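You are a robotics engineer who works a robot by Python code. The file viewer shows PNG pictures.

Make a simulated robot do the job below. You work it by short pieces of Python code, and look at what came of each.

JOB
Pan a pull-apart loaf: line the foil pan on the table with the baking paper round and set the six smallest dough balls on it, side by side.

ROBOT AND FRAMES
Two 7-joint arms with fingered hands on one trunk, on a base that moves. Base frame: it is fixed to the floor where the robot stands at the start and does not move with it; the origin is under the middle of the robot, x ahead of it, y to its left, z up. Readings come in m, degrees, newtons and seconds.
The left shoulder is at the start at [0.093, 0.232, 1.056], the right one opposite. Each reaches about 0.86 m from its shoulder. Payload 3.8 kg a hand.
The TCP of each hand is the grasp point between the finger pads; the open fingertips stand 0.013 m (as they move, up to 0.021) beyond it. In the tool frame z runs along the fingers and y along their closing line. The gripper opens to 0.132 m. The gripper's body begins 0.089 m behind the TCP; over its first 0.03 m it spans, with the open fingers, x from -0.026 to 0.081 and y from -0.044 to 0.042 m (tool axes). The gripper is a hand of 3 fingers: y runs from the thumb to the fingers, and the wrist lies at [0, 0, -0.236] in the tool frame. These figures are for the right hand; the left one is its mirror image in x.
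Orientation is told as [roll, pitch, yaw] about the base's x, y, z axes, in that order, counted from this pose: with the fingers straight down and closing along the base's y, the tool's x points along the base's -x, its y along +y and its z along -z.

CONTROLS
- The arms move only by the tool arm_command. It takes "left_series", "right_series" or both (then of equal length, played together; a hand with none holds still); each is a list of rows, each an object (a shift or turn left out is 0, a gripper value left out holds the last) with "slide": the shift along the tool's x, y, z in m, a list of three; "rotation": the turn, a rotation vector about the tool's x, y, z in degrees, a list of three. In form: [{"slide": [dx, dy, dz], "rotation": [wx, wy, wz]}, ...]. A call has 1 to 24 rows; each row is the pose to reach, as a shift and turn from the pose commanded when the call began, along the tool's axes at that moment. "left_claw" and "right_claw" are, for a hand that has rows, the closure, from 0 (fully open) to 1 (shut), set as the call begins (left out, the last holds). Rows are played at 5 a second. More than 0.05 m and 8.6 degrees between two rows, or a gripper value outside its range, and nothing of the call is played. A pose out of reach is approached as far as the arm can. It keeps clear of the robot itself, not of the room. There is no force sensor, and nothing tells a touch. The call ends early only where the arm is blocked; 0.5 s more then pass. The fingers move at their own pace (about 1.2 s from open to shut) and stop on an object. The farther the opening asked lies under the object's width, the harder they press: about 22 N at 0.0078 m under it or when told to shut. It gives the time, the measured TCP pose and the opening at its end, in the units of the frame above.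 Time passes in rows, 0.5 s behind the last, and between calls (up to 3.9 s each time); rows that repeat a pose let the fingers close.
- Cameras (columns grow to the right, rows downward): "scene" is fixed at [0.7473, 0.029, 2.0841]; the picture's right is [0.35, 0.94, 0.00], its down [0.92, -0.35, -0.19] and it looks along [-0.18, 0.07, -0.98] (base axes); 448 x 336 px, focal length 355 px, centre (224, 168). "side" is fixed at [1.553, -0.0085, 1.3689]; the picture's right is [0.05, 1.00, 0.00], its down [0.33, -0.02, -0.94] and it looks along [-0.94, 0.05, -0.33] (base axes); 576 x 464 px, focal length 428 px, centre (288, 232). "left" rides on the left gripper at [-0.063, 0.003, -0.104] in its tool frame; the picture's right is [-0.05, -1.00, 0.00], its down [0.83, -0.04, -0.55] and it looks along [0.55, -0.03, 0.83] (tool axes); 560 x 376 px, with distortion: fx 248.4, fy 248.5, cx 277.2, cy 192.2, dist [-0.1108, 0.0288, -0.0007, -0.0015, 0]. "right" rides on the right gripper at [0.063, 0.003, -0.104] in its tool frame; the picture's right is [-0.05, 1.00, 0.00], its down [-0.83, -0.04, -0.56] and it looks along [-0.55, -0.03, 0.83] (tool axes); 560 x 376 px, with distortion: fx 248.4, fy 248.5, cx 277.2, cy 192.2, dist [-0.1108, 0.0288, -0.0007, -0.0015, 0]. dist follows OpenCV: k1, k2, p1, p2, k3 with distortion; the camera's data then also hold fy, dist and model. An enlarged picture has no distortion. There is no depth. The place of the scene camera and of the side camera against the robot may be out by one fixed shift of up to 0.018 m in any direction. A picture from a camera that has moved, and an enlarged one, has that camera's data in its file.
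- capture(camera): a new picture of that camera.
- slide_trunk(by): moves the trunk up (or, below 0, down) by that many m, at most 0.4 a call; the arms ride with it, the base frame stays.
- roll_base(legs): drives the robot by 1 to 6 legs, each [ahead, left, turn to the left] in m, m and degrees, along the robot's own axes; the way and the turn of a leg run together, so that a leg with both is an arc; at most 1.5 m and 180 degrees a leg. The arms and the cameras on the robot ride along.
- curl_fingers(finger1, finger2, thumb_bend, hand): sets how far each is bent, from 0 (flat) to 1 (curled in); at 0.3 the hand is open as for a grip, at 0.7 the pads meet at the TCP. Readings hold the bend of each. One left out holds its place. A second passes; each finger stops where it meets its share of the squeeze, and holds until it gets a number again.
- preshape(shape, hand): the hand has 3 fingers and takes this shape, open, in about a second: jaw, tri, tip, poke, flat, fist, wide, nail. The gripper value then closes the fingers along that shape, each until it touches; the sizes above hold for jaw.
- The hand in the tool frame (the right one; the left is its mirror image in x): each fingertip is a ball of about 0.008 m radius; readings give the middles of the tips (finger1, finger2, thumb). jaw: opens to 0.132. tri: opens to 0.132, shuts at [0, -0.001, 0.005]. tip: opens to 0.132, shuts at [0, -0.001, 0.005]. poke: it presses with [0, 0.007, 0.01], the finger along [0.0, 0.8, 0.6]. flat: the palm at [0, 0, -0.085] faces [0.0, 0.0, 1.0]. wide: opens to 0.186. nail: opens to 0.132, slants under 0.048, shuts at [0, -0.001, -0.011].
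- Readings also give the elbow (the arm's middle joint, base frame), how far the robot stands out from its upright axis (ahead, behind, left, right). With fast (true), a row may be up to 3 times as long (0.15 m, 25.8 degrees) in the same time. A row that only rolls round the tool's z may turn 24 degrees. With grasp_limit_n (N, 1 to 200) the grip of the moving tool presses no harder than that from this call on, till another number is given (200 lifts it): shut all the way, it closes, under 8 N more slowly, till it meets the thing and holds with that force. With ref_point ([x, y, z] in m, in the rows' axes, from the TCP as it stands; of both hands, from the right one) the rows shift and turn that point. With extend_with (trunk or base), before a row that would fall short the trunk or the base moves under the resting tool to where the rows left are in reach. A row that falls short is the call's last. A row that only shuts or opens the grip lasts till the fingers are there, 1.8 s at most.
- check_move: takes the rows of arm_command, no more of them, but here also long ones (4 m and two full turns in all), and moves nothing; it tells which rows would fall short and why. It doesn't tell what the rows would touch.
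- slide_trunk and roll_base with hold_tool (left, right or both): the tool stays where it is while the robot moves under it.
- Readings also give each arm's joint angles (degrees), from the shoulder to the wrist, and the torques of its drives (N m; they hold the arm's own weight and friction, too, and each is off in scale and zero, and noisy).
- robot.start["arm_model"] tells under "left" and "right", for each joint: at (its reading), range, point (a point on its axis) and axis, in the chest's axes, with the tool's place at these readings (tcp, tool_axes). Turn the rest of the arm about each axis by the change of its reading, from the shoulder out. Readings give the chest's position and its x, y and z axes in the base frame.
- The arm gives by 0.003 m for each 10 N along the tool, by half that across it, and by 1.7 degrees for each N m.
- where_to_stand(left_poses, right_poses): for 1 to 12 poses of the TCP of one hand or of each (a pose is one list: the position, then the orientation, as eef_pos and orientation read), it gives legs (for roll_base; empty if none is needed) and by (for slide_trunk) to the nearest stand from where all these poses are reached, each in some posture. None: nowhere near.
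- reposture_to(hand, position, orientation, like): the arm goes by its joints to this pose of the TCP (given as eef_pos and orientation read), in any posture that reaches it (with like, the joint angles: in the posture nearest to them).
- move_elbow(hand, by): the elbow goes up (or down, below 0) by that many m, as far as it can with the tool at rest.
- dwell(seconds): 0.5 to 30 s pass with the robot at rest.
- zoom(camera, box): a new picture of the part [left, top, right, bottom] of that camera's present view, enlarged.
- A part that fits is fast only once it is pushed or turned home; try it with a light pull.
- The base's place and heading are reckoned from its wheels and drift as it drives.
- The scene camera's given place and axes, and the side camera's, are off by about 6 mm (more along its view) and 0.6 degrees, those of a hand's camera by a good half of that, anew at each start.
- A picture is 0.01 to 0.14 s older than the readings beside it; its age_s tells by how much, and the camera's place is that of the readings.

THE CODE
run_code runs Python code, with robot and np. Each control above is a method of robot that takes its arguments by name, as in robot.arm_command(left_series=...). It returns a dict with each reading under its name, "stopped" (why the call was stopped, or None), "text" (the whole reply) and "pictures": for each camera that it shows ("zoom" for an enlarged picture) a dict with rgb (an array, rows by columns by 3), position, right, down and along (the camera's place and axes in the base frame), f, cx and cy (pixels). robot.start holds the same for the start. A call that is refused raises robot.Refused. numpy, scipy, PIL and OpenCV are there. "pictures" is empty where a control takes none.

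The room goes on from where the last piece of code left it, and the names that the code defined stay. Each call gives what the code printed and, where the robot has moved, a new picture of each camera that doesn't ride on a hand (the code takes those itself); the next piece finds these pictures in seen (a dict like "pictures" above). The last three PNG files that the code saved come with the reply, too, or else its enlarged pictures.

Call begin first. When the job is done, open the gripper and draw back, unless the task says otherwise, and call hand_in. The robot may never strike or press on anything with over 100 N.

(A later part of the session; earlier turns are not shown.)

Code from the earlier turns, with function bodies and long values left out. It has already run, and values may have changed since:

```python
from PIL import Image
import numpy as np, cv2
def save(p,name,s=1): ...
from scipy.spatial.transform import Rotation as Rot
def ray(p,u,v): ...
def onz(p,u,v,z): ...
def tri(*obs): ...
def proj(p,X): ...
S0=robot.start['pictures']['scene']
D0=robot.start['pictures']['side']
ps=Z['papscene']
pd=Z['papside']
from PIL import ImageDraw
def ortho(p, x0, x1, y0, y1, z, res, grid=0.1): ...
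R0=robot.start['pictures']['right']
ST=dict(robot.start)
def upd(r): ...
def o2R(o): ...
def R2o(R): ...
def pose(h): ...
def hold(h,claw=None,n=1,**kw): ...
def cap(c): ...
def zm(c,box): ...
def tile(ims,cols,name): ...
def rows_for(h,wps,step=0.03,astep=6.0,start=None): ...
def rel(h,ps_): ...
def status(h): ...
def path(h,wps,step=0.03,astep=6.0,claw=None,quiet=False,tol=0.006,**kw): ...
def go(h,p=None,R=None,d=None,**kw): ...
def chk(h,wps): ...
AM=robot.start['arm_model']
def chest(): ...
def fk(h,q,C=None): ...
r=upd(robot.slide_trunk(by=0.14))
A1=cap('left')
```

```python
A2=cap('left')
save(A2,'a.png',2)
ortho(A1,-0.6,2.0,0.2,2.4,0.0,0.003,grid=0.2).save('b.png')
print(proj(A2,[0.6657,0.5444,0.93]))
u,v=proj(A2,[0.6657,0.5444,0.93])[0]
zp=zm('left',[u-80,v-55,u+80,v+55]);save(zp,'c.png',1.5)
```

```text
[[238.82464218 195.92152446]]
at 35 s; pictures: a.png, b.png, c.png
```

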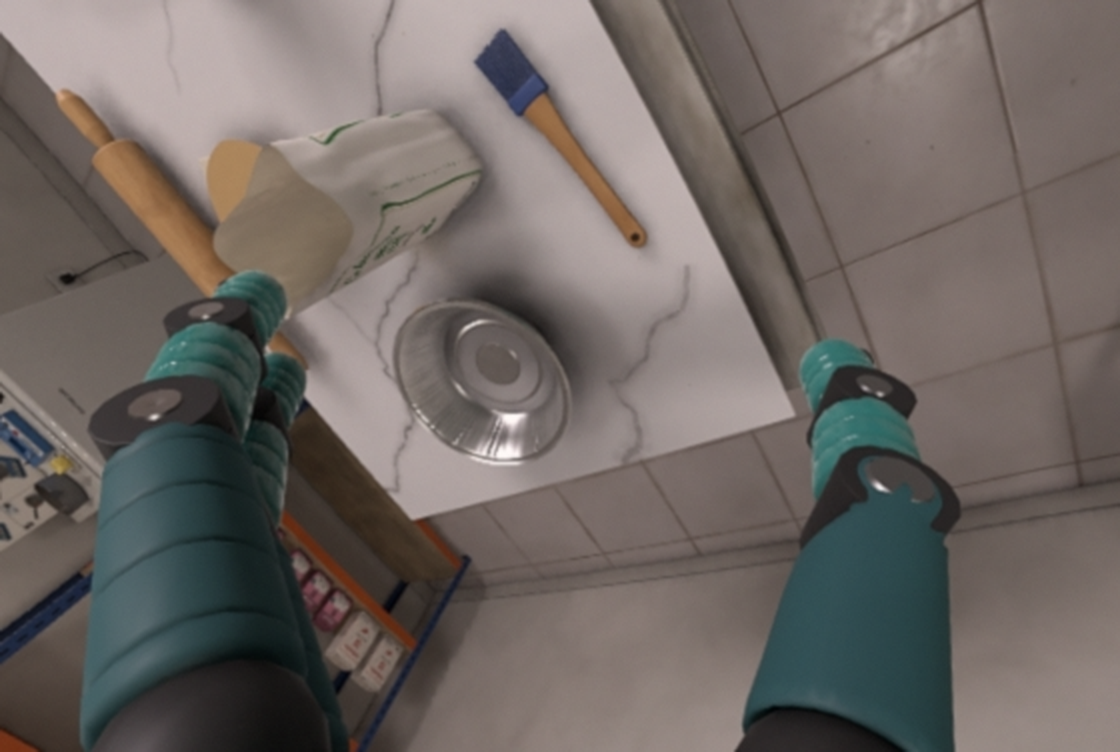

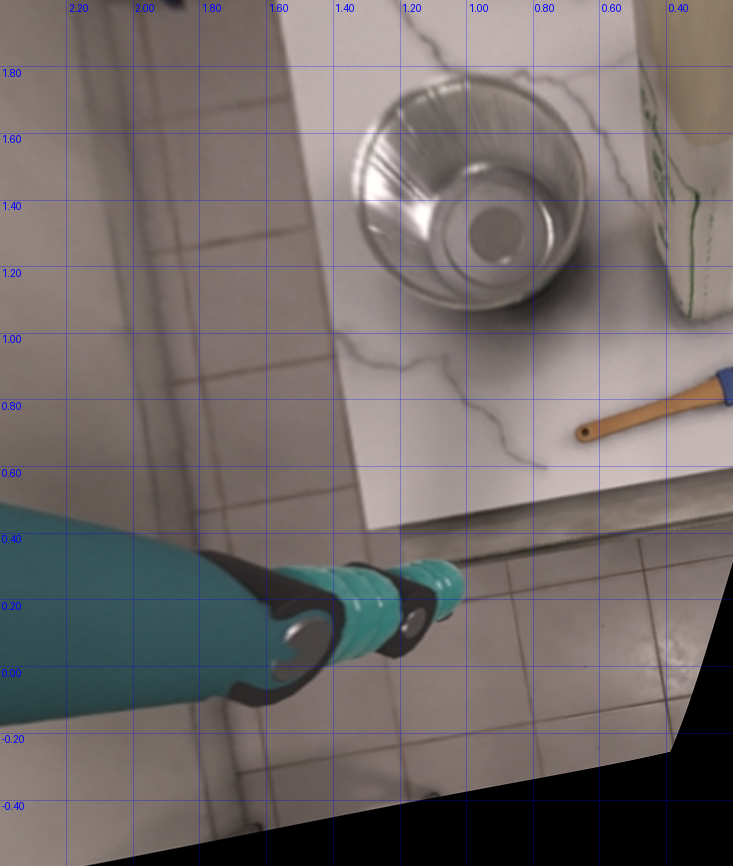

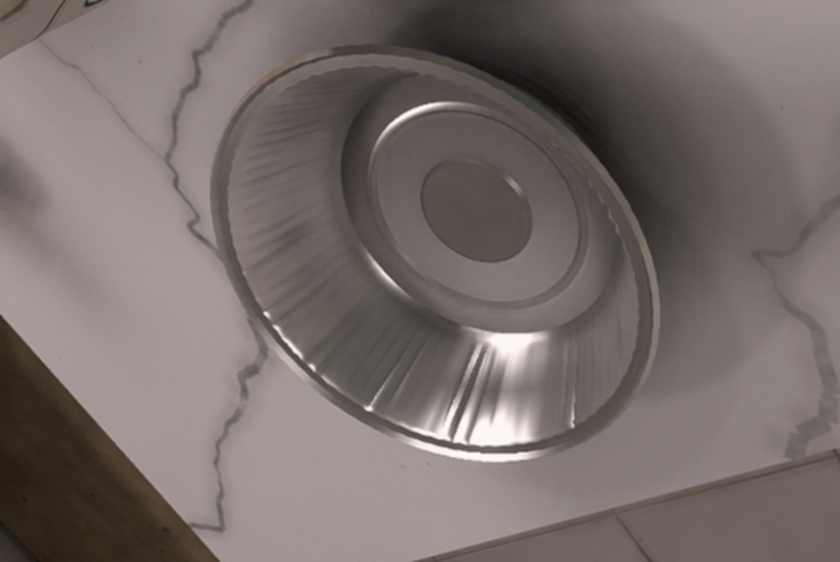

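```python
from scipy.optimize import least_squares
print('corner',tri((A2,794/2,415/2),(S0,354,73.5)),tri((A2,794/2,415/2),(D0,488,248)))
print('brush hole',tri((A2,636/2,238/2),(R0,794/1.5,242/1.5)),tri((A2,636/2,238/2),(S0,308.5,118)))
print('pan ctr',tri((zp,476/1.5,210/1.5),(S0,357.3,160.3)))
def fitcircle(obs,x0):
    def f(x):
        r=[]
        for p,pts in obs:
            for u,v in pts:
                P=onz(p,u,v,x[2]);r.append(np.hypot(P[0]-x[0],P[1]-x[1])-x[3])
        return r
    s=least_squares(f,x0);return s.x.round(4),np.round(s.fun,4)
rim=np.array([(211,195),(245,98),(360,45),(480,70),(600,168),(661,315),(620,410),(505,462),(380,432),(260,340)])/1.5
flo=np.array([(342,170),(365,103),(420,73),(360,247),(420,305),(520,332),(600,305),(622,250)])/1.5
for z in (0.935,0.94,0.945,0.95):
    P=np.array([onz(zp,u,v,z) for u,v in rim]);s=least_squares(lambda x:np.hypot(P[:,0]-x[0],P[:,1]-x[1])-x[2],[.66,.54,.1]);print('rim',z,s.x.round(4),np.abs(s.fun).max().round(4))
for z in (0.88,0.885,0.89):
    P=np.array([onz(zp,u,v,z) for u,v in flo]);s=least_squares(lambda x:np.hypot(P[:,0]-x[0],P[:,1]-x[1])-x[2],[.66,.54,.1]);print('floor',z,s.x.round(4),np.abs(s.fun).max().round(4),onz(zp,476/1.5,210/1.5,z).round(4))
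zb=zm('scene',[270,125,400,200]);save(zb,'a.png',2)
zc=zm('side',[370,195,560,320]);save(zc,'b.png',1.5)
zd=zm('side',[350,110,576,260]);save(zd,'c.png',1.5)
```

```text
corner (array([0.3667, 0.6771, 0.8742]), [0.0052, 0.0052]) (array([0.3684, 0.6646, 0.8872]), [0.0023, 0.0023])
brush hole (array([0.4673, 0.4521, 0.8767]), [0.0024, 0.0024]) (array([0.4639, 0.4534, 0.8832]), [0.0023, 0.0023])
pan ctr (array([0.6648, 0.5476, 0.8783]), [0.0071, 0.0071])
rim 0.935 [0.6612 0.5391 0.1031] 0.0027
rim 0.94 [0.6571 0.5367 0.1018] 0.0026
rim 0.945 [0.653  0.5343 0.1004] 0.0026
rim 0.95 [0.649  0.5319 0.0991] 0.0026
floor 0.88 [0.6611 0.54   0.0698] 0.0024 [0.6614 0.5392 0.88  ]
floor 0.885 [0.6575 0.5379 0.069 ] 0.0024 [0.6578 0.5371 0.885 ]
floor 0.89 [0.654  0.5358 0.0682] 0.0024 [0.6542 0.535  0.89  ]
at 35 s; pictures: a.png, b.png, c.png
```

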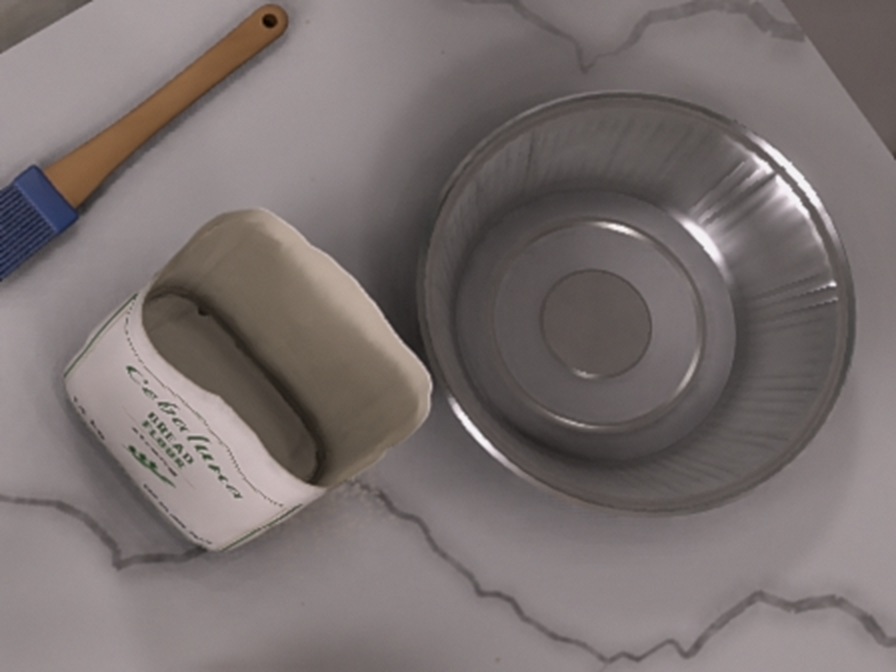

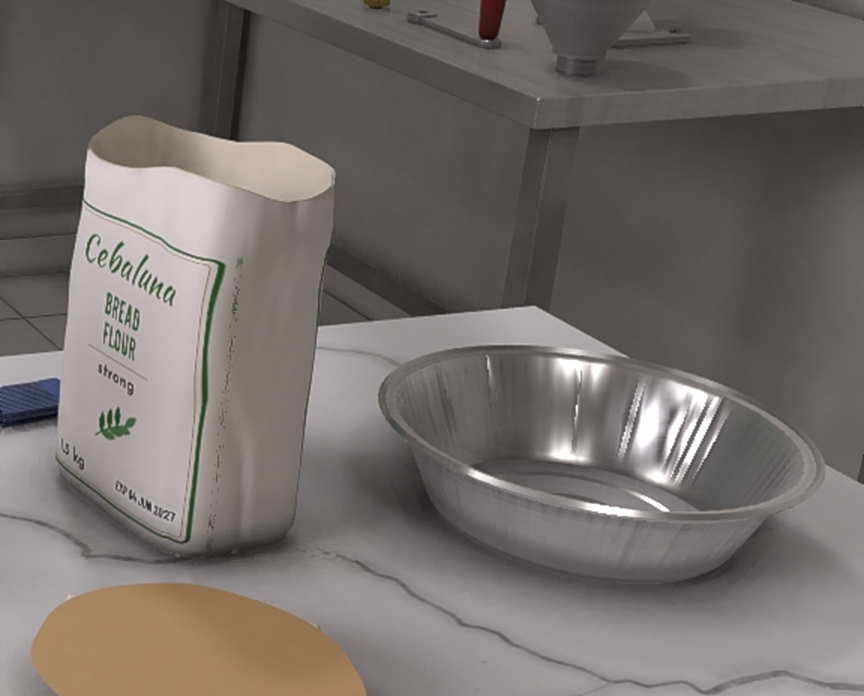

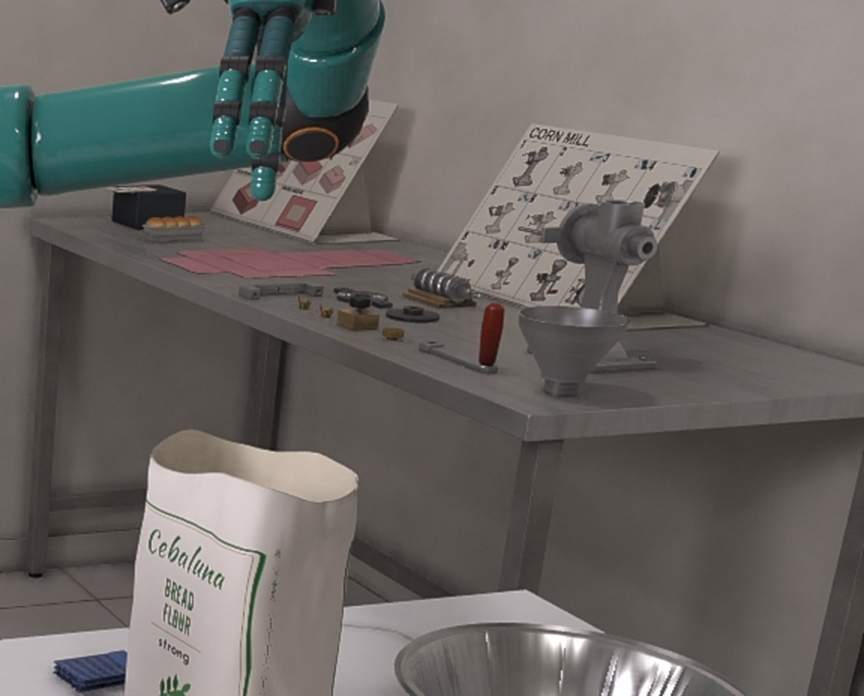

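```python
for a,b in [((255,210),(135,117)),((432,385),(335,178)),((325,487),(290,201)),((143,292),(88,150))]:
    print('bag',tri((zb,a[0]/2,a[1]/2),(zc,b[0]/1.5,b[1]/1.5)))
TH=np.radians(9.9);NV=np.array([np.cos(TH),np.sin(TH),0]);TV=np.array([-np.sin(TH),np.cos(TH),0]);UP=np.array([0,0,1.])
def nt(n,t,z=0): return n*NV+t*TV+z*UP
def tont(p): return np.round([p[0]*NV[0]+p[1]*NV[1],p[0]*TV[0]+p[1]*TV[1]],3)
print('side table corner',tri((zd,527/1.5,418/1.5),(zd,527/1.5,418/1.5)) if 0 else onz(zd,527/1.5,418/1.5,0.88))
CH0=(np.array(ST['chest position']),np.array(ST['chest axes']).T)
def chest_at(x,y,hd,C=CH0):
    Rz=Rot.from_euler('z',hd,degrees=True).as_matrix();return np.array([x,y,0])+Rz@C[0],Rz@C[1]
def ik(h,p,R,C=None,seeds=None,n=12):
    lo,hi=np.array(AM[h]['range']).T;rng=np.random.default_rng(0);out=[]
    seeds=seeds or [lo+(hi-lo)*(0.15+0.7*rng.random(7)) for _ in range(n)]
    for s in seeds:
        def f(q):
            P,Q,_=fk(h,q,C);return np.r_[(P-p)*100,Rot.from_matrix(R.T@Q).as_rotvec()*20,0.05*((q-(lo+hi)/2)/((hi-lo)/2))**3]
        r=least_squares(f,np.clip(s,lo+1,hi-1),bounds=(lo,hi),max_nfev=60)
        if np.linalg.norm(r.fun[:6])<0.1 and not any(np.abs(r.x-o).max()<15 for o in out): out.append(r.x)
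    return out
def Rtilt(az,tilt):
    # fingers point along azimuth az (deg), tilt deg below horizontal; thumb underneath / behind
    a=np.array([np.cos(np.radians(az)),np.sin(np.radians(az)),0]);t=np.radians(tilt)
    z=a*np.cos(t)-UP*np.sin(t);y=a*np.sin(t)+UP*np.cos(t);return np.stack([np.cross(y,z),y,z],1)
b=nt(0.84,0.86);print('stand',b);C=chest_at(b[0],b[1],-80.1)
for h in('left','right'):
  for nm,p,R in [('grasp',[0.862,0.335,0.905],Rtilt(-107,50)),('lift',[0.84,0.40,1.10],Rtilt(-107,75)),('place',[0.68,0.595,0.915],Rtilt(-107,85))]:
    for q in ik(h,np.array(p),R,C): print(h,nm,q.round(0),fk(h,q,C)[2][3].round(2))
```

```text
bag (array([0.5811, 0.3291, 1.0892]), [0.0177, 0.0177])
bag (array([0.6775, 0.3844, 1.0826]), [0.0041, 0.0041])
bag (array([0.7045, 0.3393, 1.0783]), [0.0084, 0.0084])
bag (array([0.5971, 0.2881, 1.0737]), [0.0054, 0.0054])
side table corner [-0.15662489  0.93293079  0.88      ]
stand [0.67963281 0.99161446 0.        ]
left grasp [ 93.  40. -96.  72.  73. -33.  40.] [1.06 0.71 1.19]
left grasp [  65.   29.  -43.   72. -134.   61. -162.] [1.05 0.74 1.05]
left grasp [ 63. -18.  38.  72. -12. -77. -35.] [0.83 0.76 1.01]
left grasp [  56.    5.   -2.   71. -163.   76.  172.] [0.94 0.76 0.98]
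left grasp [  81.   39.  -74.   72. -117.   45. -147.] [1.07 0.72 1.14]
left grasp [  93.   40.  -97.   72. -107.   33. -139.] [1.06 0.71 1.2 ]
left grasp [ 64.  28. -40.  72.  44. -63.  16.] [1.04 0.74 1.04]
left grasp [ 73.  36. -60.  72.  56. -52.  27.] [1.07 0.73 1.1 ]
left grasp [ 117.   24. -147.   71.   -9.    2.  163.] [0.96 0.7  1.29]
left lift [ 134.  -14.  133.   61. -100.  -81.  -42.] [0.76 0.74 1.31]
left lift [ 111.  -21.   82.   61.  -64. -103.  -39.] [0.77 0.72 1.21]
left lift [ 110.   38.  -81.   61.  -79.   81. -159.] [1.02 0.71 1.29]
left lift [ 99.  33. -55.  61.  79. -95.  21.] [1.01 0.7  1.23]
left lift [109.  37. -79.  61. 100. -82.  21.] [1.02 0.71 1.29]
left place [ 116.   24. -104.   97.  102.  -57.   64.] [0.94 0.69 1.29]
left place [  78.   18.  -60.   97.   67. -101.   60.] [0.97 0.7  1.09]
left place [ 104.   25.  -91.   97.  -89.   70. -114.] [0.96 0.69 1.24]
left place [ 96.  25. -81.  97.  84. -80.  66.] [0.97 0.69 1.19]
right place [ 99.  45. -91. 113.  87. -74. 116.] [0.4  0.61 1.24]
right place [102.  45. -94. 113. -91.  72. -64.] [0.41 0.61 1.25]
right place [ 76.  40. -63. 113.  74. -99. 112.] [0.39 0.61 1.12]
at 35 s; pictures: none, as the robot has not moved
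```

```python
p=np.array([0.40,0.25,1.22]);R=Rtilt(-17,65)
qs=ik('left',p,R,seeds=[np.array([100,40,-80,90,90,-80,20.])]);print(qs)
r=upd(robot.reposture_to(hand='left',position=p.tolist(),orientation=R2o(R).tolist(),like=qs[0].tolist()));status('left')
go('right',[0.36,-0.22,1.22],o2R([0,-10,0]))
print(ST['stands out'],ST['chest position'])
```

```text
[array([115.96529236,  92.30137998, -68.64366402, 119.70069218,
       109.9119794 , -87.17074895,  40.21455714])]
left pos [0.3995, 0.2506, 1.2197] ori [25.2, -0.1, -106.9] open 0.1319 q [111.8, 91.9, -63.9, 119.6, 109.3, -88.2, 40.6] elbow [0.1412, 0.5091, 1.33]
right pos [0.3595, -0.2197, 1.2192] ori [-0.1, -9.7, 0.2] open 0.1315 q [122.4, 81.2, -71.6, 115.0, 119.0, -101.0, -25.5] elbow [0.1859, -0.4714, 1.3611]
[0.483, 0.28, 0.578, 0.536] [-0.0142, 0.0007, 1.1807]
at 43 s; pictures: scene, side
```

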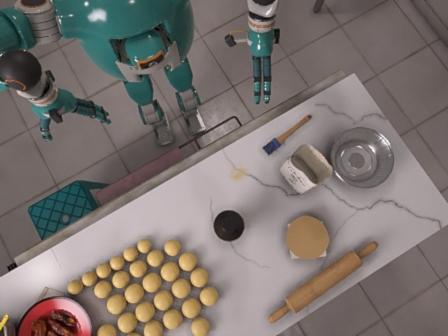

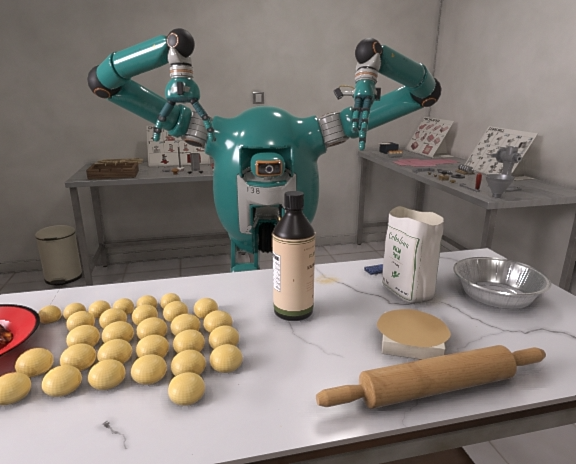

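```python
def tips(h):
    p,R=pose(h);return p+np.array(ST[h+'_fingertips'])@R.T
def mark(p,pts,s=1,r=3,col=(255,0,0)):
    im=Image.fromarray(p['rgb'].astype(np.uint8)) if not isinstance(p,tuple) else p[1]
    q=p if not isinstance(p,tuple) else p[0]
    if s!=1 and not isinstance(p,tuple): im=im.resize((int(im.width*s),int(im.height*s)),Image.LANCZOS)
    d=ImageDraw.Draw(im)
    for u,v in (proj(q,pts)+0.0)*s: d.ellipse([u-r,v-r,u+r,v+r],outline=col)
    return im
def zat(c,X,w,base=None):
    b=base or {'scene':S0,'side':D0}.get(c) or cap(c)
    H,W=b['rgb'].shape[:2];u,v=proj(b,X)[0];hh=w*H/W
    u=np.clip(u,w/2,W-w/2);v=np.clip(v,hh/2,H-hh/2)
    return zm(c,[u-w/2,v-hh/2,u+w/2,v+hh/2])
ims=[];CAL={}
for h in('left','right'):
    for c in('scene','side'):
        z=zat(c,tips(h).mean(0),90);CAL[h,c]=(z,tips(h));ims.append(mark(z,tips(h)));print(h,c,proj(z,tips(h)).round(1).tolist())
tile(ims,2,'a.png')
```

```text
left scene [[208.7, 237.3], [257.9, 233.4], [201.0, 43.8]]
left side [[249.8, 192.9], [313.6, 194.1], [299.8, 300.7]]
right scene [[310.2, 116.0], [321.2, 155.4], [33.7, 233.7]]
right side [[410.4, 232.3], [403.3, 230.9], [53.0, 231.8]]
at 43 s; pictures: a.png
```

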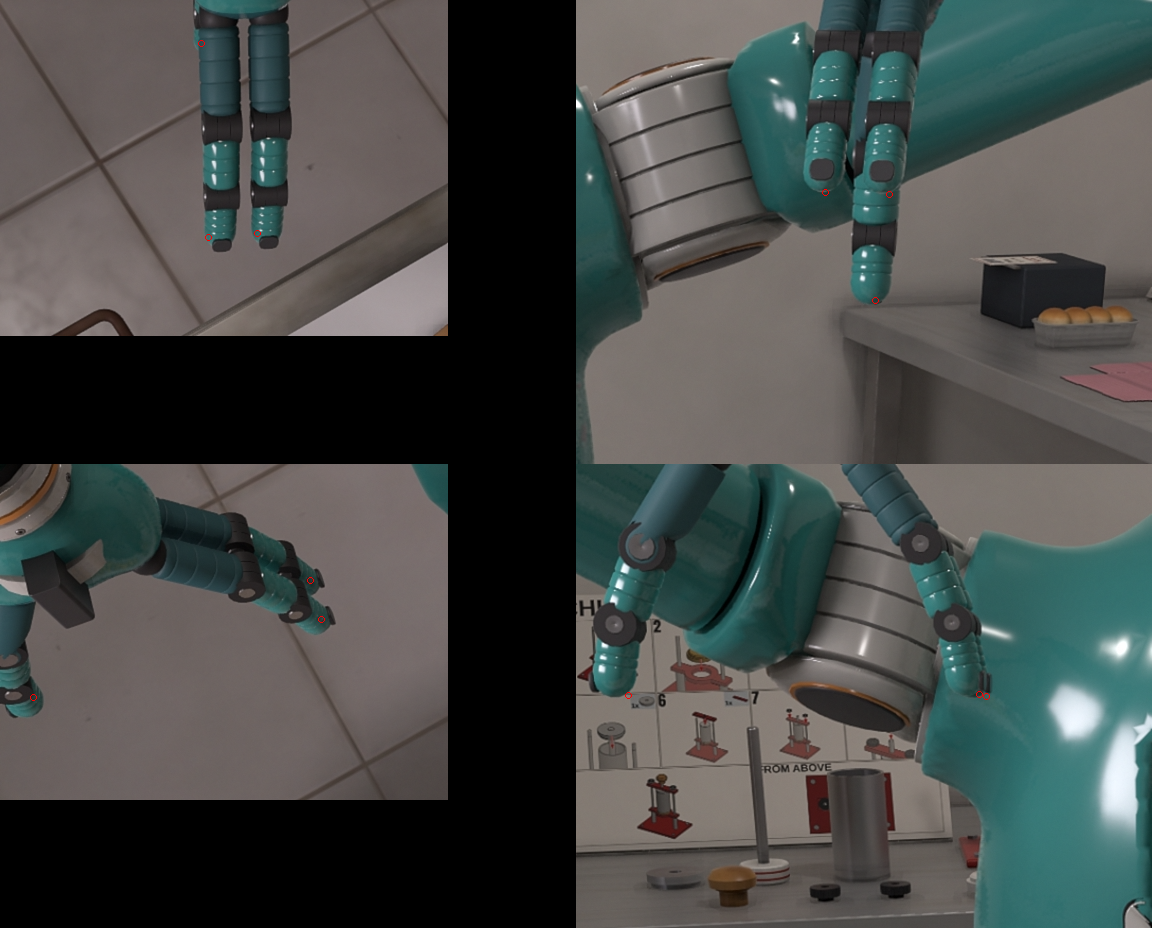

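```python
def base(): return np.array(ST['robot x, y, heading'],float)
def drive(wps):
    # wps: (n,t,heading) ; straight move first, then turn on the spot
    x,y,hd=base();legs=[]
    for n,t,h2 in wps:
        P=nt(n,t);d=np.array([P[0]-x,P[1]-y]);c,s=np.cos(np.radians(hd)),np.sin(np.radians(hd))
        if np.linalg.norm(d)>0.004: legs.append([float(c*d[0]+s*d[1]),float(-s*d[0]+c*d[1]),0.0]);x,y=P[:2]
        if h2 is not None and abs(h2-hd)>0.7: legs.append([0.0,0.0,float(h2-hd)]);hd=h2
    r=upd(robot.roll_base(legs=legs));print('base',base(),tont(base()),'t',r['time']);return r
r=drive([(0.08,0.55,None),(0.20,0.82,None)]);print(r['text'][:300])
```

```text
base [ 0.0478  0.8675 -0.8   ] [0.196 0.846] t 51.9
time: 51.9
left_eef_pos: [0.4491, 1.1136, 1.2201]
left_orientation: [24.9, 0.1, -107.3]
left_opening: 0.1319
left_shape: jaw
left_bend: [0.3, 0.3, 0.3]
left_fingertips: [[-0.0122, 0.0742, 0.0055], [0.0126, 0.0739, 0.0052], [0.0001, -0.0756, 0.0035]]
left_joint angles: [113.6, 91.9, -65.2, 119.4, 109
at 52 s; pictures: scene, side
```

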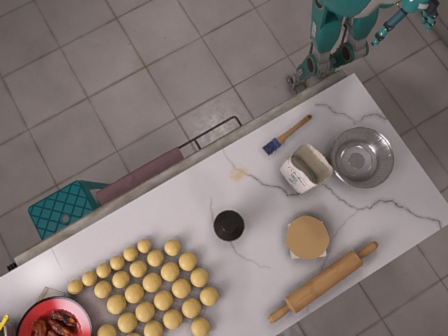

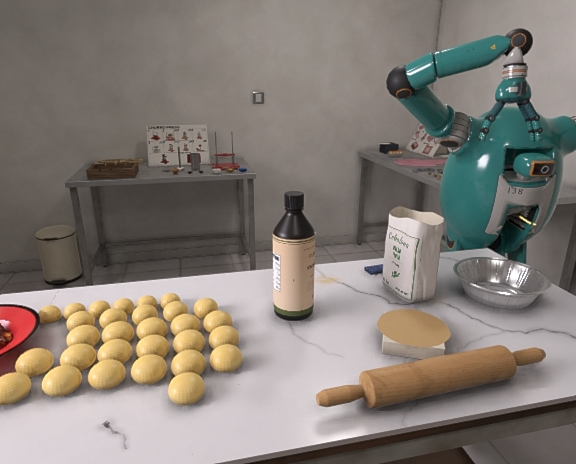

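```python
r=drive([(0.30,0.95,-80.1),(0.84,0.90,None)]);print(ST['stands out']);status('left');status('right')
a=cap('left');b=cap('right');save(a,'a.png',1.5);save(b,'b.png',1.5)
```

```text
base [  0.6732   1.0074 -84.    ] [0.836 0.877] t 62.0
[0.483, 0.28, 0.578, 0.536]
left pos [0.9615, 0.6315, 1.2201] ori [24.9, 0.1, 169.1] open 0.1319 q [113.6, 91.9, -65.2, 119.4, 109.7, -88.4, 40.6] elbow [1.1922, 0.912, 1.3326]
right pos [0.49, 0.6232, 1.2199] ori [-0.1, -9.6, -83.9] open 0.1315 q [122.5, 81.1, -71.6, 115.0, 119.0, -101.1, -25.4] elbow [0.2257, 0.77, 1.3592]
at 62 s; pictures: scene, side, a.png, b.png
```

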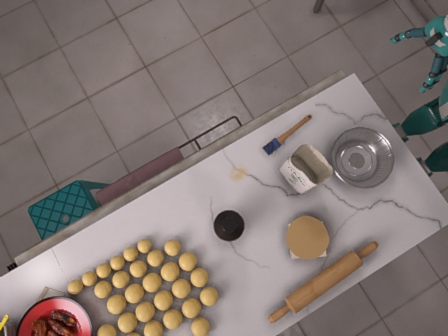

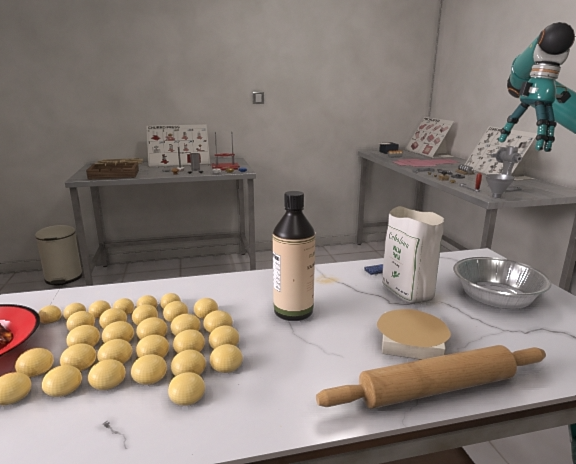

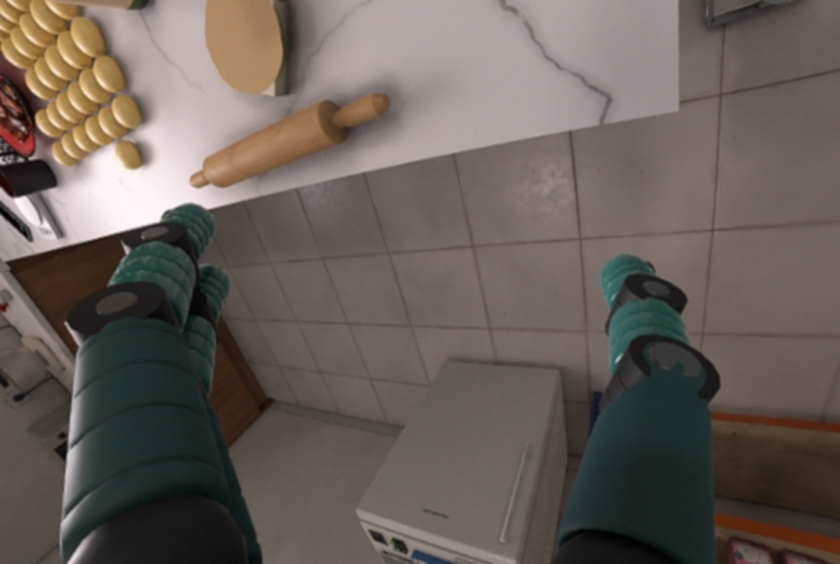

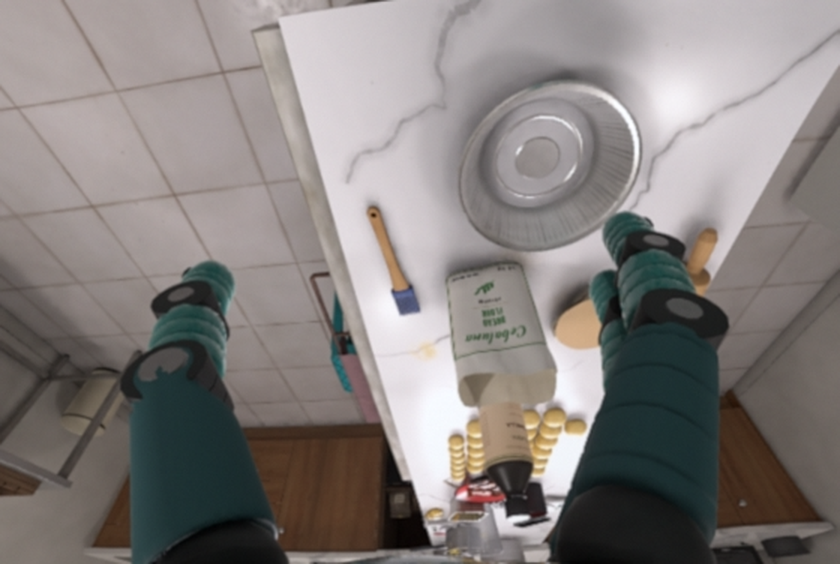

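```python
ZT=0.88
print('corner',onz(b,278/1.5,19/1.5,ZT).round(4),'was',onz(A2,794/2,415/2,ZT).round(4))
print('brush hole',onz(b,373.5/1.5,213/1.5,ZT+.005).round(4),'was',onz(A2,636/2,238/2,ZT+.005).round(4))
print('pan',onz(b,537/1.5,158/1.5,ZT+.001).round(4),'was .661 .539')
print('far corner',onz(a,679/1.5,110/1.5,ZT).round(4),'was',onz(A2,415/2,519/2,ZT).round(4))
print(fk('left',ST['left_joint angles'])[0])
r=drive([(0.84,0.82,None)]);print(r['stopped'])
Rg=Rtilt(-107,50)
chk('left',[([0.88,0.42,1.05],Rg),([0.865,0.345,0.90],Rg)])
```

```text
corner [0.3556 0.6517 0.88  ] was [0.3682 0.667  0.88  ]
brush hole [0.4458 0.4351 0.885 ] was [0.4627 0.4508 0.885 ]
pan [0.6448 0.5217 0.881 ] was .661 .539
far corner [0.9482 0.7504 0.88  ] was [0.9481 0.769  0.88  ]
[0.96167788 0.63173557 1.21914246]
base [  0.6853   0.9474 -84.1   ] [0.838 0.815] t 63.6
None
every row is in reach
left fingertips at the last pose, as now bent (base frame): [[0.836, 0.292, 0.943], [0.859, 0.285, 0.943], [0.881, 0.398, 0.848]]
at 64 s; pictures: scene, side
```

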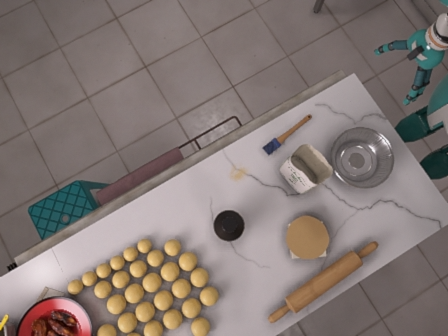

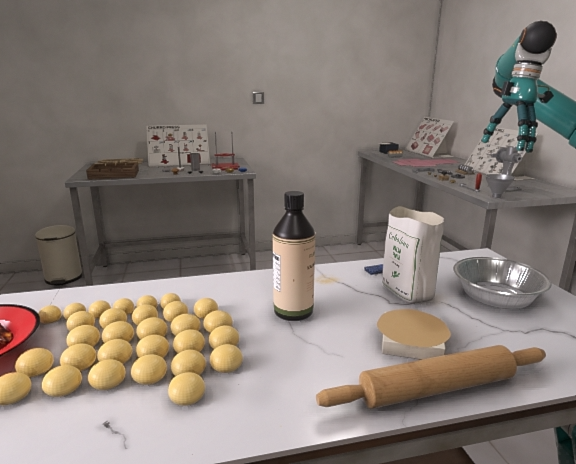

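```python
path('left',[([0.90,0.46,1.12],Rtilt(-107,60)),([0.86,0.33,1.03],Rtilt(-107,60))],claw=0.6)
B1=cap('left')
path('left',[([0.875,0.40,0.97],Rtilt(-107,52))])
B2=cap('left')
save(B1,'a.png',2);save(B2,'b.png',2)
```

```text
left pos [0.8599, 0.3296, 1.0289] ori [29.8, 0.1, 163.2] open 0.0523 q [96.9, 51.1, -77.8, 83.2, 82.3, -62.6, 33.6] elbow [1.0861, 0.6697, 1.239]
left pos [0.8736, 0.4014, 0.9719] ori [38.2, -0.3, 162.8] open 0.0524 q [87.4, 63.4, -80.4, 110.2, 59.8, -52.7, 55.4] elbow [1.156, 0.716, 1.2122]
at 68 s; pictures: scene, side, a.png, b.png
```

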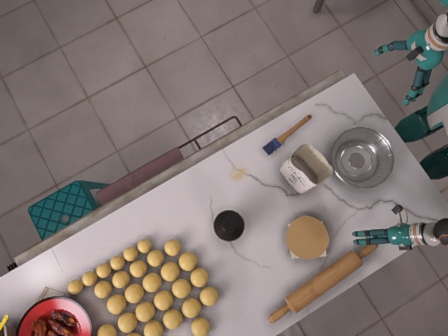

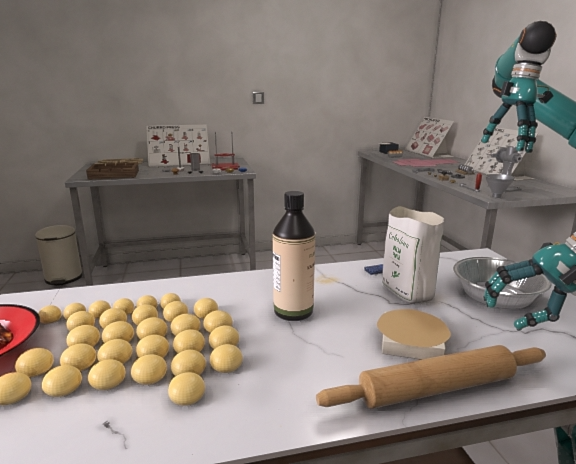

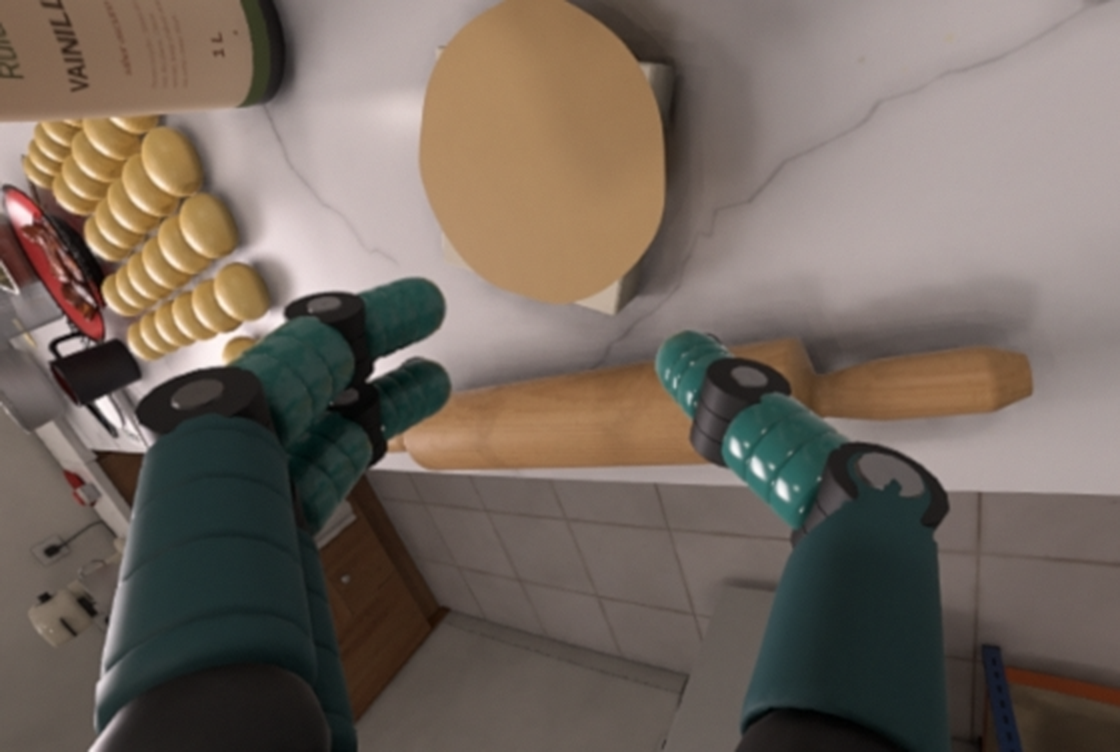

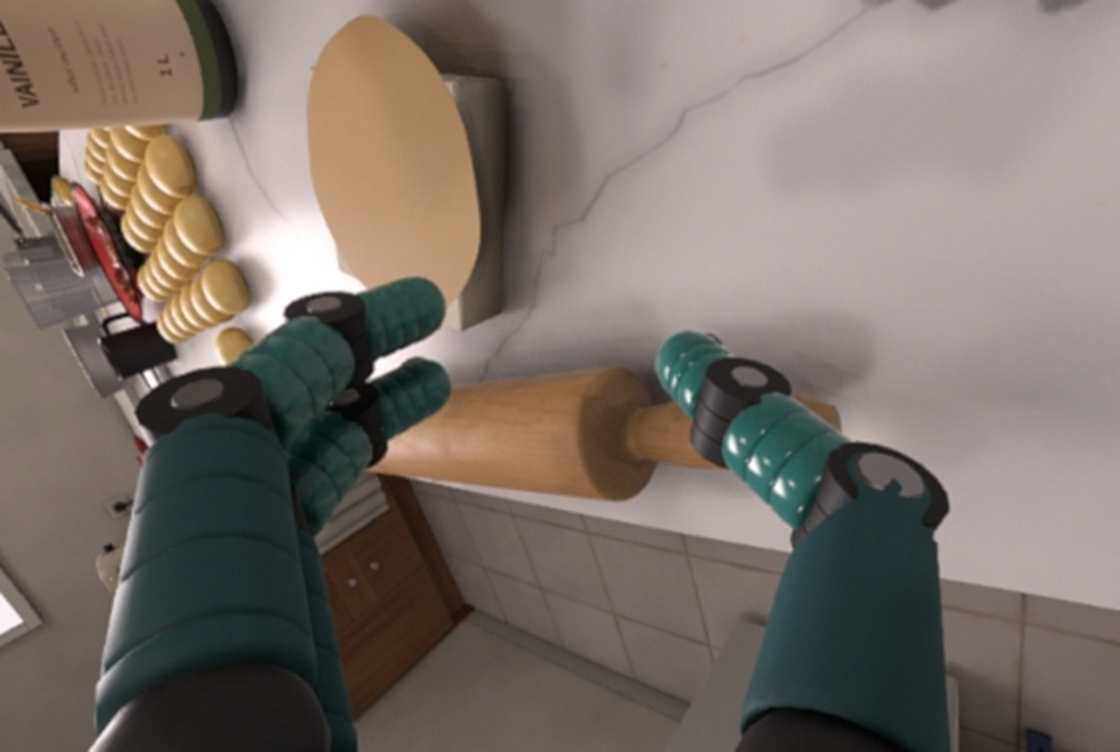

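```python
for n,a,b_ in [('BRtop',(656,63),(452,77)),('BRbot',(672,66),(501,82)),('FRtop',(614,314),(462,330)),('kink',(748,201),(581,220)),('kink2',(716,212),(555,226)),('spot',(862,59),(664,66)),('ysp',(950,38),(743,40)),('kink3',(878,103),(684,112)),('BLtop',(441,47),(313,68)),('FLtop',(445,258),(341,268))]:
    print(n,tri((B1,a[0]/2,a[1]/2),(B2,b_[0]/2,b_[1]/2)))
z1=zm('left',[140,0,340,180]);save(z1,'a.png',1.7)
mark(B2,tips('left'),2).save('b.png')
z2=zat('side',[0.87,0.36,0.93],190);z3=zat('scene',[0.86,0.34,0.92],130)
tile([mark(z2,tips('left')),mark(z3,tips('left'))],2,'c.png')
```

```text
BRtop (array([0.7899, 0.3258, 0.9149]), [0.0005, 0.0005])
BRbot (array([0.7898, 0.3226, 0.8856]), [0.0002, 0.0002])
FRtop (array([0.8923, 0.288 , 0.9102]), [0.0005, 0.0005])
kink (array([0.85  , 0.3494, 0.8828]), [0.0001, 0.0001])
kink2 (array([0.8522, 0.335 , 0.8832]), [0.0011, 0.0011])
spot (array([0.8024, 0.3945, 0.8835]), [0.0001, 0.0001])
ysp (array([0.8017, 0.4216, 0.8841]), [0.0, 0.0])
kink3 (array([0.8183, 0.4001, 0.8841]), [0.0002, 0.0002])
BLtop (array([0.7564, 0.2221, 0.9097]), [0.0003, 0.0003])
FLtop (array([0.8568, 0.1863, 0.9094]), [0.0001, 0.0001])
at 68 s; pictures: a.png, b.png, c.png
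```

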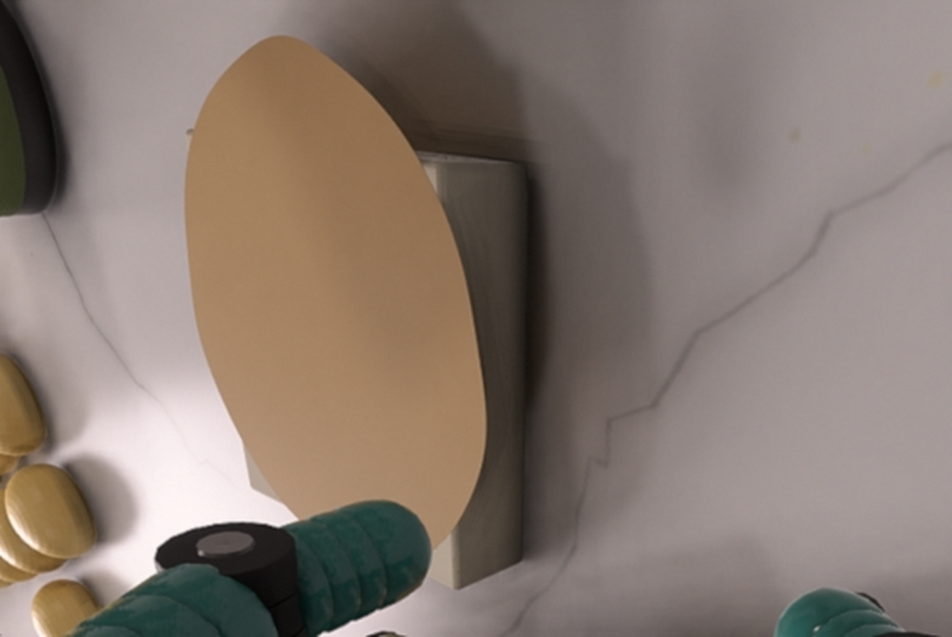

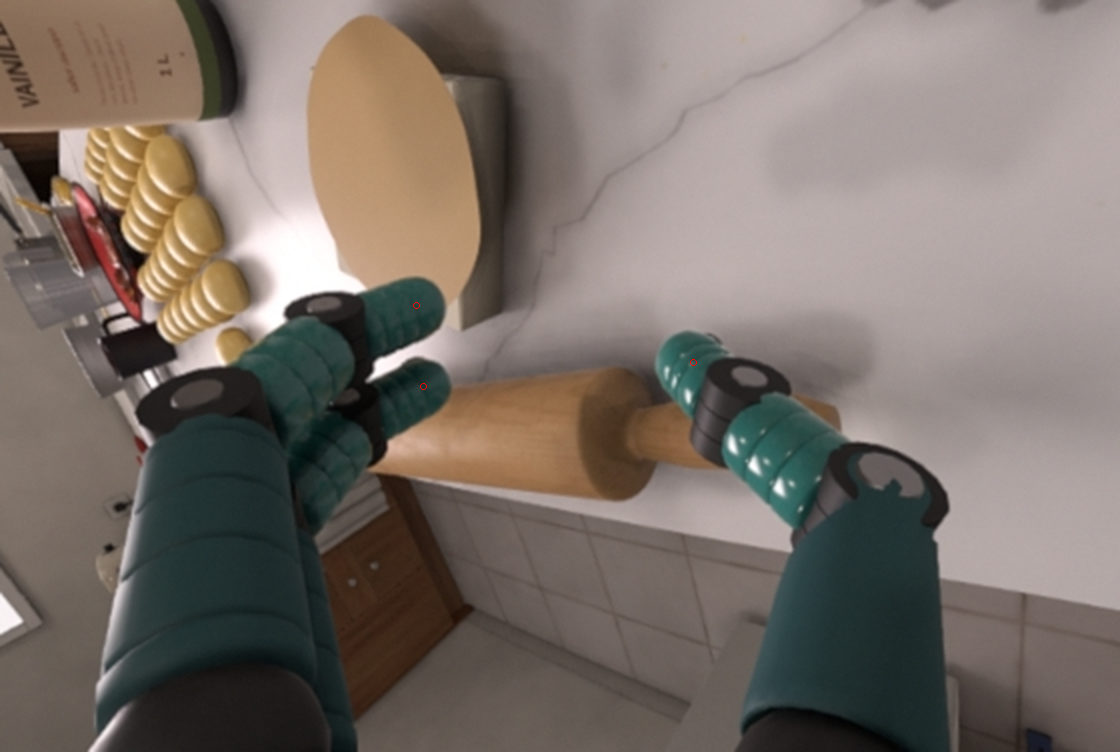

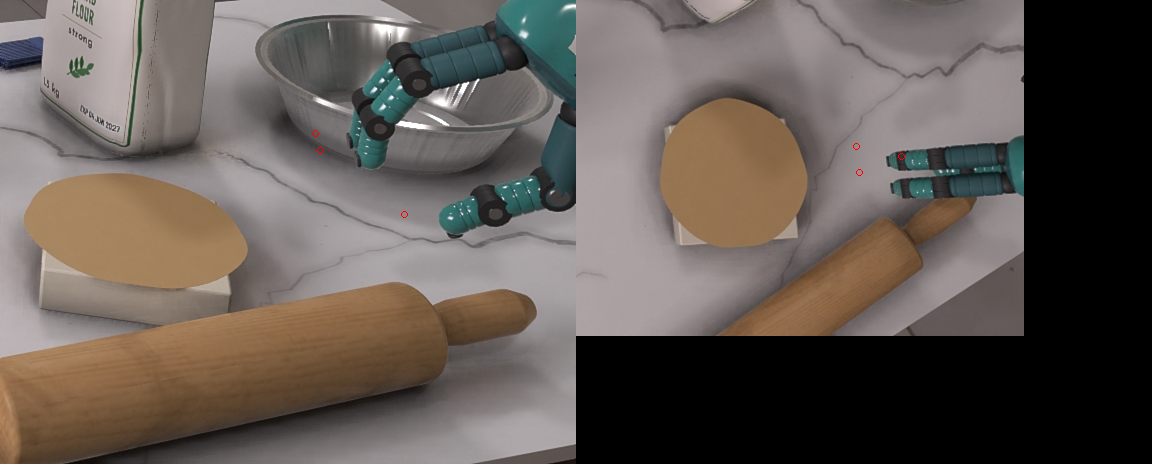

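```python
from scipy import ndimage as ndi
from scipy.spatial import cKDTree
def papermask(p,seed):
    hsv=cv2.cvtColor(cv2.GaussianBlur(p['rgb'].astype(np.uint8),(3,3),0),cv2.COLOR_RGB2HSV).astype(int)
    u,v=np.round(seed).astype(int);h0,s0,v0=hsv[v,u]
    m=(np.abs(hsv[...,0]-h0)<6)&(hsv[...,1]>s0*0.68)&(hsv[...,2]>v0*0.65)
    m=ndi.binary_opening(m,iterations=2);l,n=ndi.label(m);return ndi.binary_fill_holes(l==l[v,u])
def outline(m):
    c=max(cv2.findContours(m.astype(np.uint8),cv2.RETR_EXTERNAL,cv2.CHAIN_APPROX_NONE)[0],key=len)[:,0,:].astype(float);return c
cF=np.array([0.845,0.277,0.919])
m1=papermask(ps,proj(ps,cF)[0]);m2=papermask(pd,proj(pd,cF)[0])
o1,o2=outline(m1),outline(m2);t1,t2=cKDTree(o1),cKDTree(o2)
# per-camera shift so that the block corners agree with the hand camera
blk=np.array([[0.8568,0.1863,0.9105],[0.8923,0.288,0.9105],[0.7564,0.2221,0.9105],[0.7899,0.3245,0.9105]])
def fitcam(p,X,uv):
    def mk(x):
        q=dict(p);Rz=Rot.from_euler('z',x[2]).as_matrix();c=X.mean(0)
        q['position']=c+Rz@(p['position']-c)+x[0]*p['right']+x[1]*p['down']
        for k in('right','down','along'):q[k]=Rz@p[k]
        return q
    s=least_squares(lambda x:(proj(mk(x),X)-uv).ravel(),[0,0,0.]);print(s.x.round(4),s.fun.round(1));return mk(s.x)
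def shifted(p,d): q=dict(p);q['position']=p['position']+np.array(d);return q
OFF=[-0.0245,-0.0185,-0.008]
ps2=fitcam(shifted(ps,OFF),blk,np.array([(199,414),(463,398),(171,146),(433,129)])/1.5)
pd2=fitcam(shifted(pd,OFF),blk,np.array([(160,421),(693,489),(173,169),(648,225)])/1.5)
c0=blk.mean(0)
m3=papermask(B1,proj(B1,c0)[0]);m4=papermask(z1,proj(z1,c0)[0]);t3,t4=cKDTree(outline(m3)),cKDTree(outline(m4))
nl=np.array([0.341,0.940,0]);el=np.array([0.940,-0.341,0])
for th in range(-60,61,10):
    dv=nl*np.cos(np.radians(th))+el*np.sin(np.radians(th));best=None
    for r_ in np.arange(0.06,0.085,0.0005):
        zs=np.arange(0.895,0.925,0.0005);X=np.array([[*(c0+dv*r_)[:2],z] for z in zs])
        e=(t1.query(proj(ps2,X))[0]*1.2/ps['f'])**2+(t2.query(proj(pd2,X))[0]*0.85/pd['f'])**2+(t3.query(proj(B1,X))[0]*0.2/B1['f'])**2+(t4.query(proj(z1,X))[0]*0.2/z1['f'])**2
        i=e.argmin()
        if best is None or e[i]<best[0]:best=(e[i],r_,X[i])
    print(th,best[2].round(4),'over face %.4f'%((best[2]-c0)@nl-0.055),'along %.4f'%((best[2]-c0)@el),'err %.4f'%np.sqrt(best[0]))
print(c0)
```

```text
[-0.0041  0.     -0.0365] [ 0.1 -1.2 -2.2 -1.6  3.2  2.8 -1.1  0.1]
[ 0.003  -0.0008 -0.0482] [ 0.1 -0.9 -0.8 -0.2  1.7  2.7 -0.9 -1.4]
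-60 [0.7769 0.3111 0.9125] over face -0.0185 along -0.0632 err 0.0017
-50 [0.7875 0.318  0.9125] over face -0.0084 along -0.0555 err 0.0017
-40 [0.7993 0.3224 0.9125] over face -0.0002 along -0.0460 err 0.0014
-30 [0.8116 0.3241 0.9125] over face 0.0056 along -0.0350 err 0.0016
-20 [0.8238 0.3232 0.913 ] over face 0.0089 along -0.0233 err 0.0014
-10 [0.8356 0.3222 0.9125] over face 0.0120 along -0.0118 err 0.0011
0 [0.847  0.3191 0.913 ] over face 0.0130 along -0.0000 err 0.0009
10 [0.8575 0.3137 0.914 ] over face 0.0115 along 0.0117 err 0.0008
20 [0.8659 0.3054 0.9125] over face 0.0065 along 0.0224 err 0.0011
30 [0.8732 0.2967 0.913 ] over face 0.0009 along 0.0322 err 0.0008
40 [0.8784 0.2868 0.912 ] over face -0.0067 along 0.0405 err 0.0009
50 [0.8816 0.2763 0.909 ] over face -0.0155 along 0.0471 err 0.0039
60 [0.8834 0.2658 0.9065] over face -0.0248 along 0.0524 err 0.0073
[0.82385  0.255225 0.9105  ]
at 68 s; pictures: none, as the robot has not moved
```

```python
r=upd(robot.curl_fingers(finger1=0.42,finger2=0.42,thumb_bend=0.6,hand='left'));print(r['left_fingertips'],r['left_bend'])
AZ=-110.0
Rd=Rtilt(AZ,78)
fm=np.array(ST['left_fingertips'])[:2].mean(0)
tgt=c0+0.022*nl;tgt[2]=0.9135+0.008+0.012
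pd_=tgt-Rd@fm;print(pd_,'thumb',pd_+Rd@np.array(ST['left_fingertips'])[2])
c=chk('left',[(pd_+[0,0,0.05],Rd),(pd_,Rd),(pd_-[0,0,0.015],Rd)])
if 'every row is in reach' in c['text']:
    path('left',[(pd_+[0,0,0.05],Rd),(pd_,Rd)],step=0.02)
    print(tips('left').round(4))
    def views(X,name='a.png',w=(110,80)):
        a=zat('side',np.array(X)-OFF,w[0]);b=zat('scene',np.array(X)-OFF,w[1]);c=cap('left')
        tile([a,b,c],3,name);return a,b,c
    V=views(c0+0.04*nl)
```

```text
[[-0.0119, 0.0541, 0.0063], [0.0124, 0.0539, 0.0064], [0.0003, -0.0256, 0.0038]] [0.42, 0.42, 0.6]
[0.84963412 0.32686566 0.92848401] thumb [0.85821019 0.34955108 0.91944451]
every row is in reach
left fingertips at the last pose, as now bent (base frame): [[0.822, 0.279, 0.917], [0.845, 0.271, 0.917], [0.86, 0.349, 0.902]]
left pos [0.853, 0.326, 0.9271] ori [12.0, 0.1, 160.1] open 0.0652 q [93.9, 34.2, -82.3, 56.1, 92.8, -70.8, 15.4] elbow [1.0142, 0.6284, 1.1938]
[[0.8233 0.2791 0.9322]
 [0.8463 0.271  0.9321]
 [0.8616 0.3487 0.9181]]
at 71 s; pictures: scene, side, a.png
```

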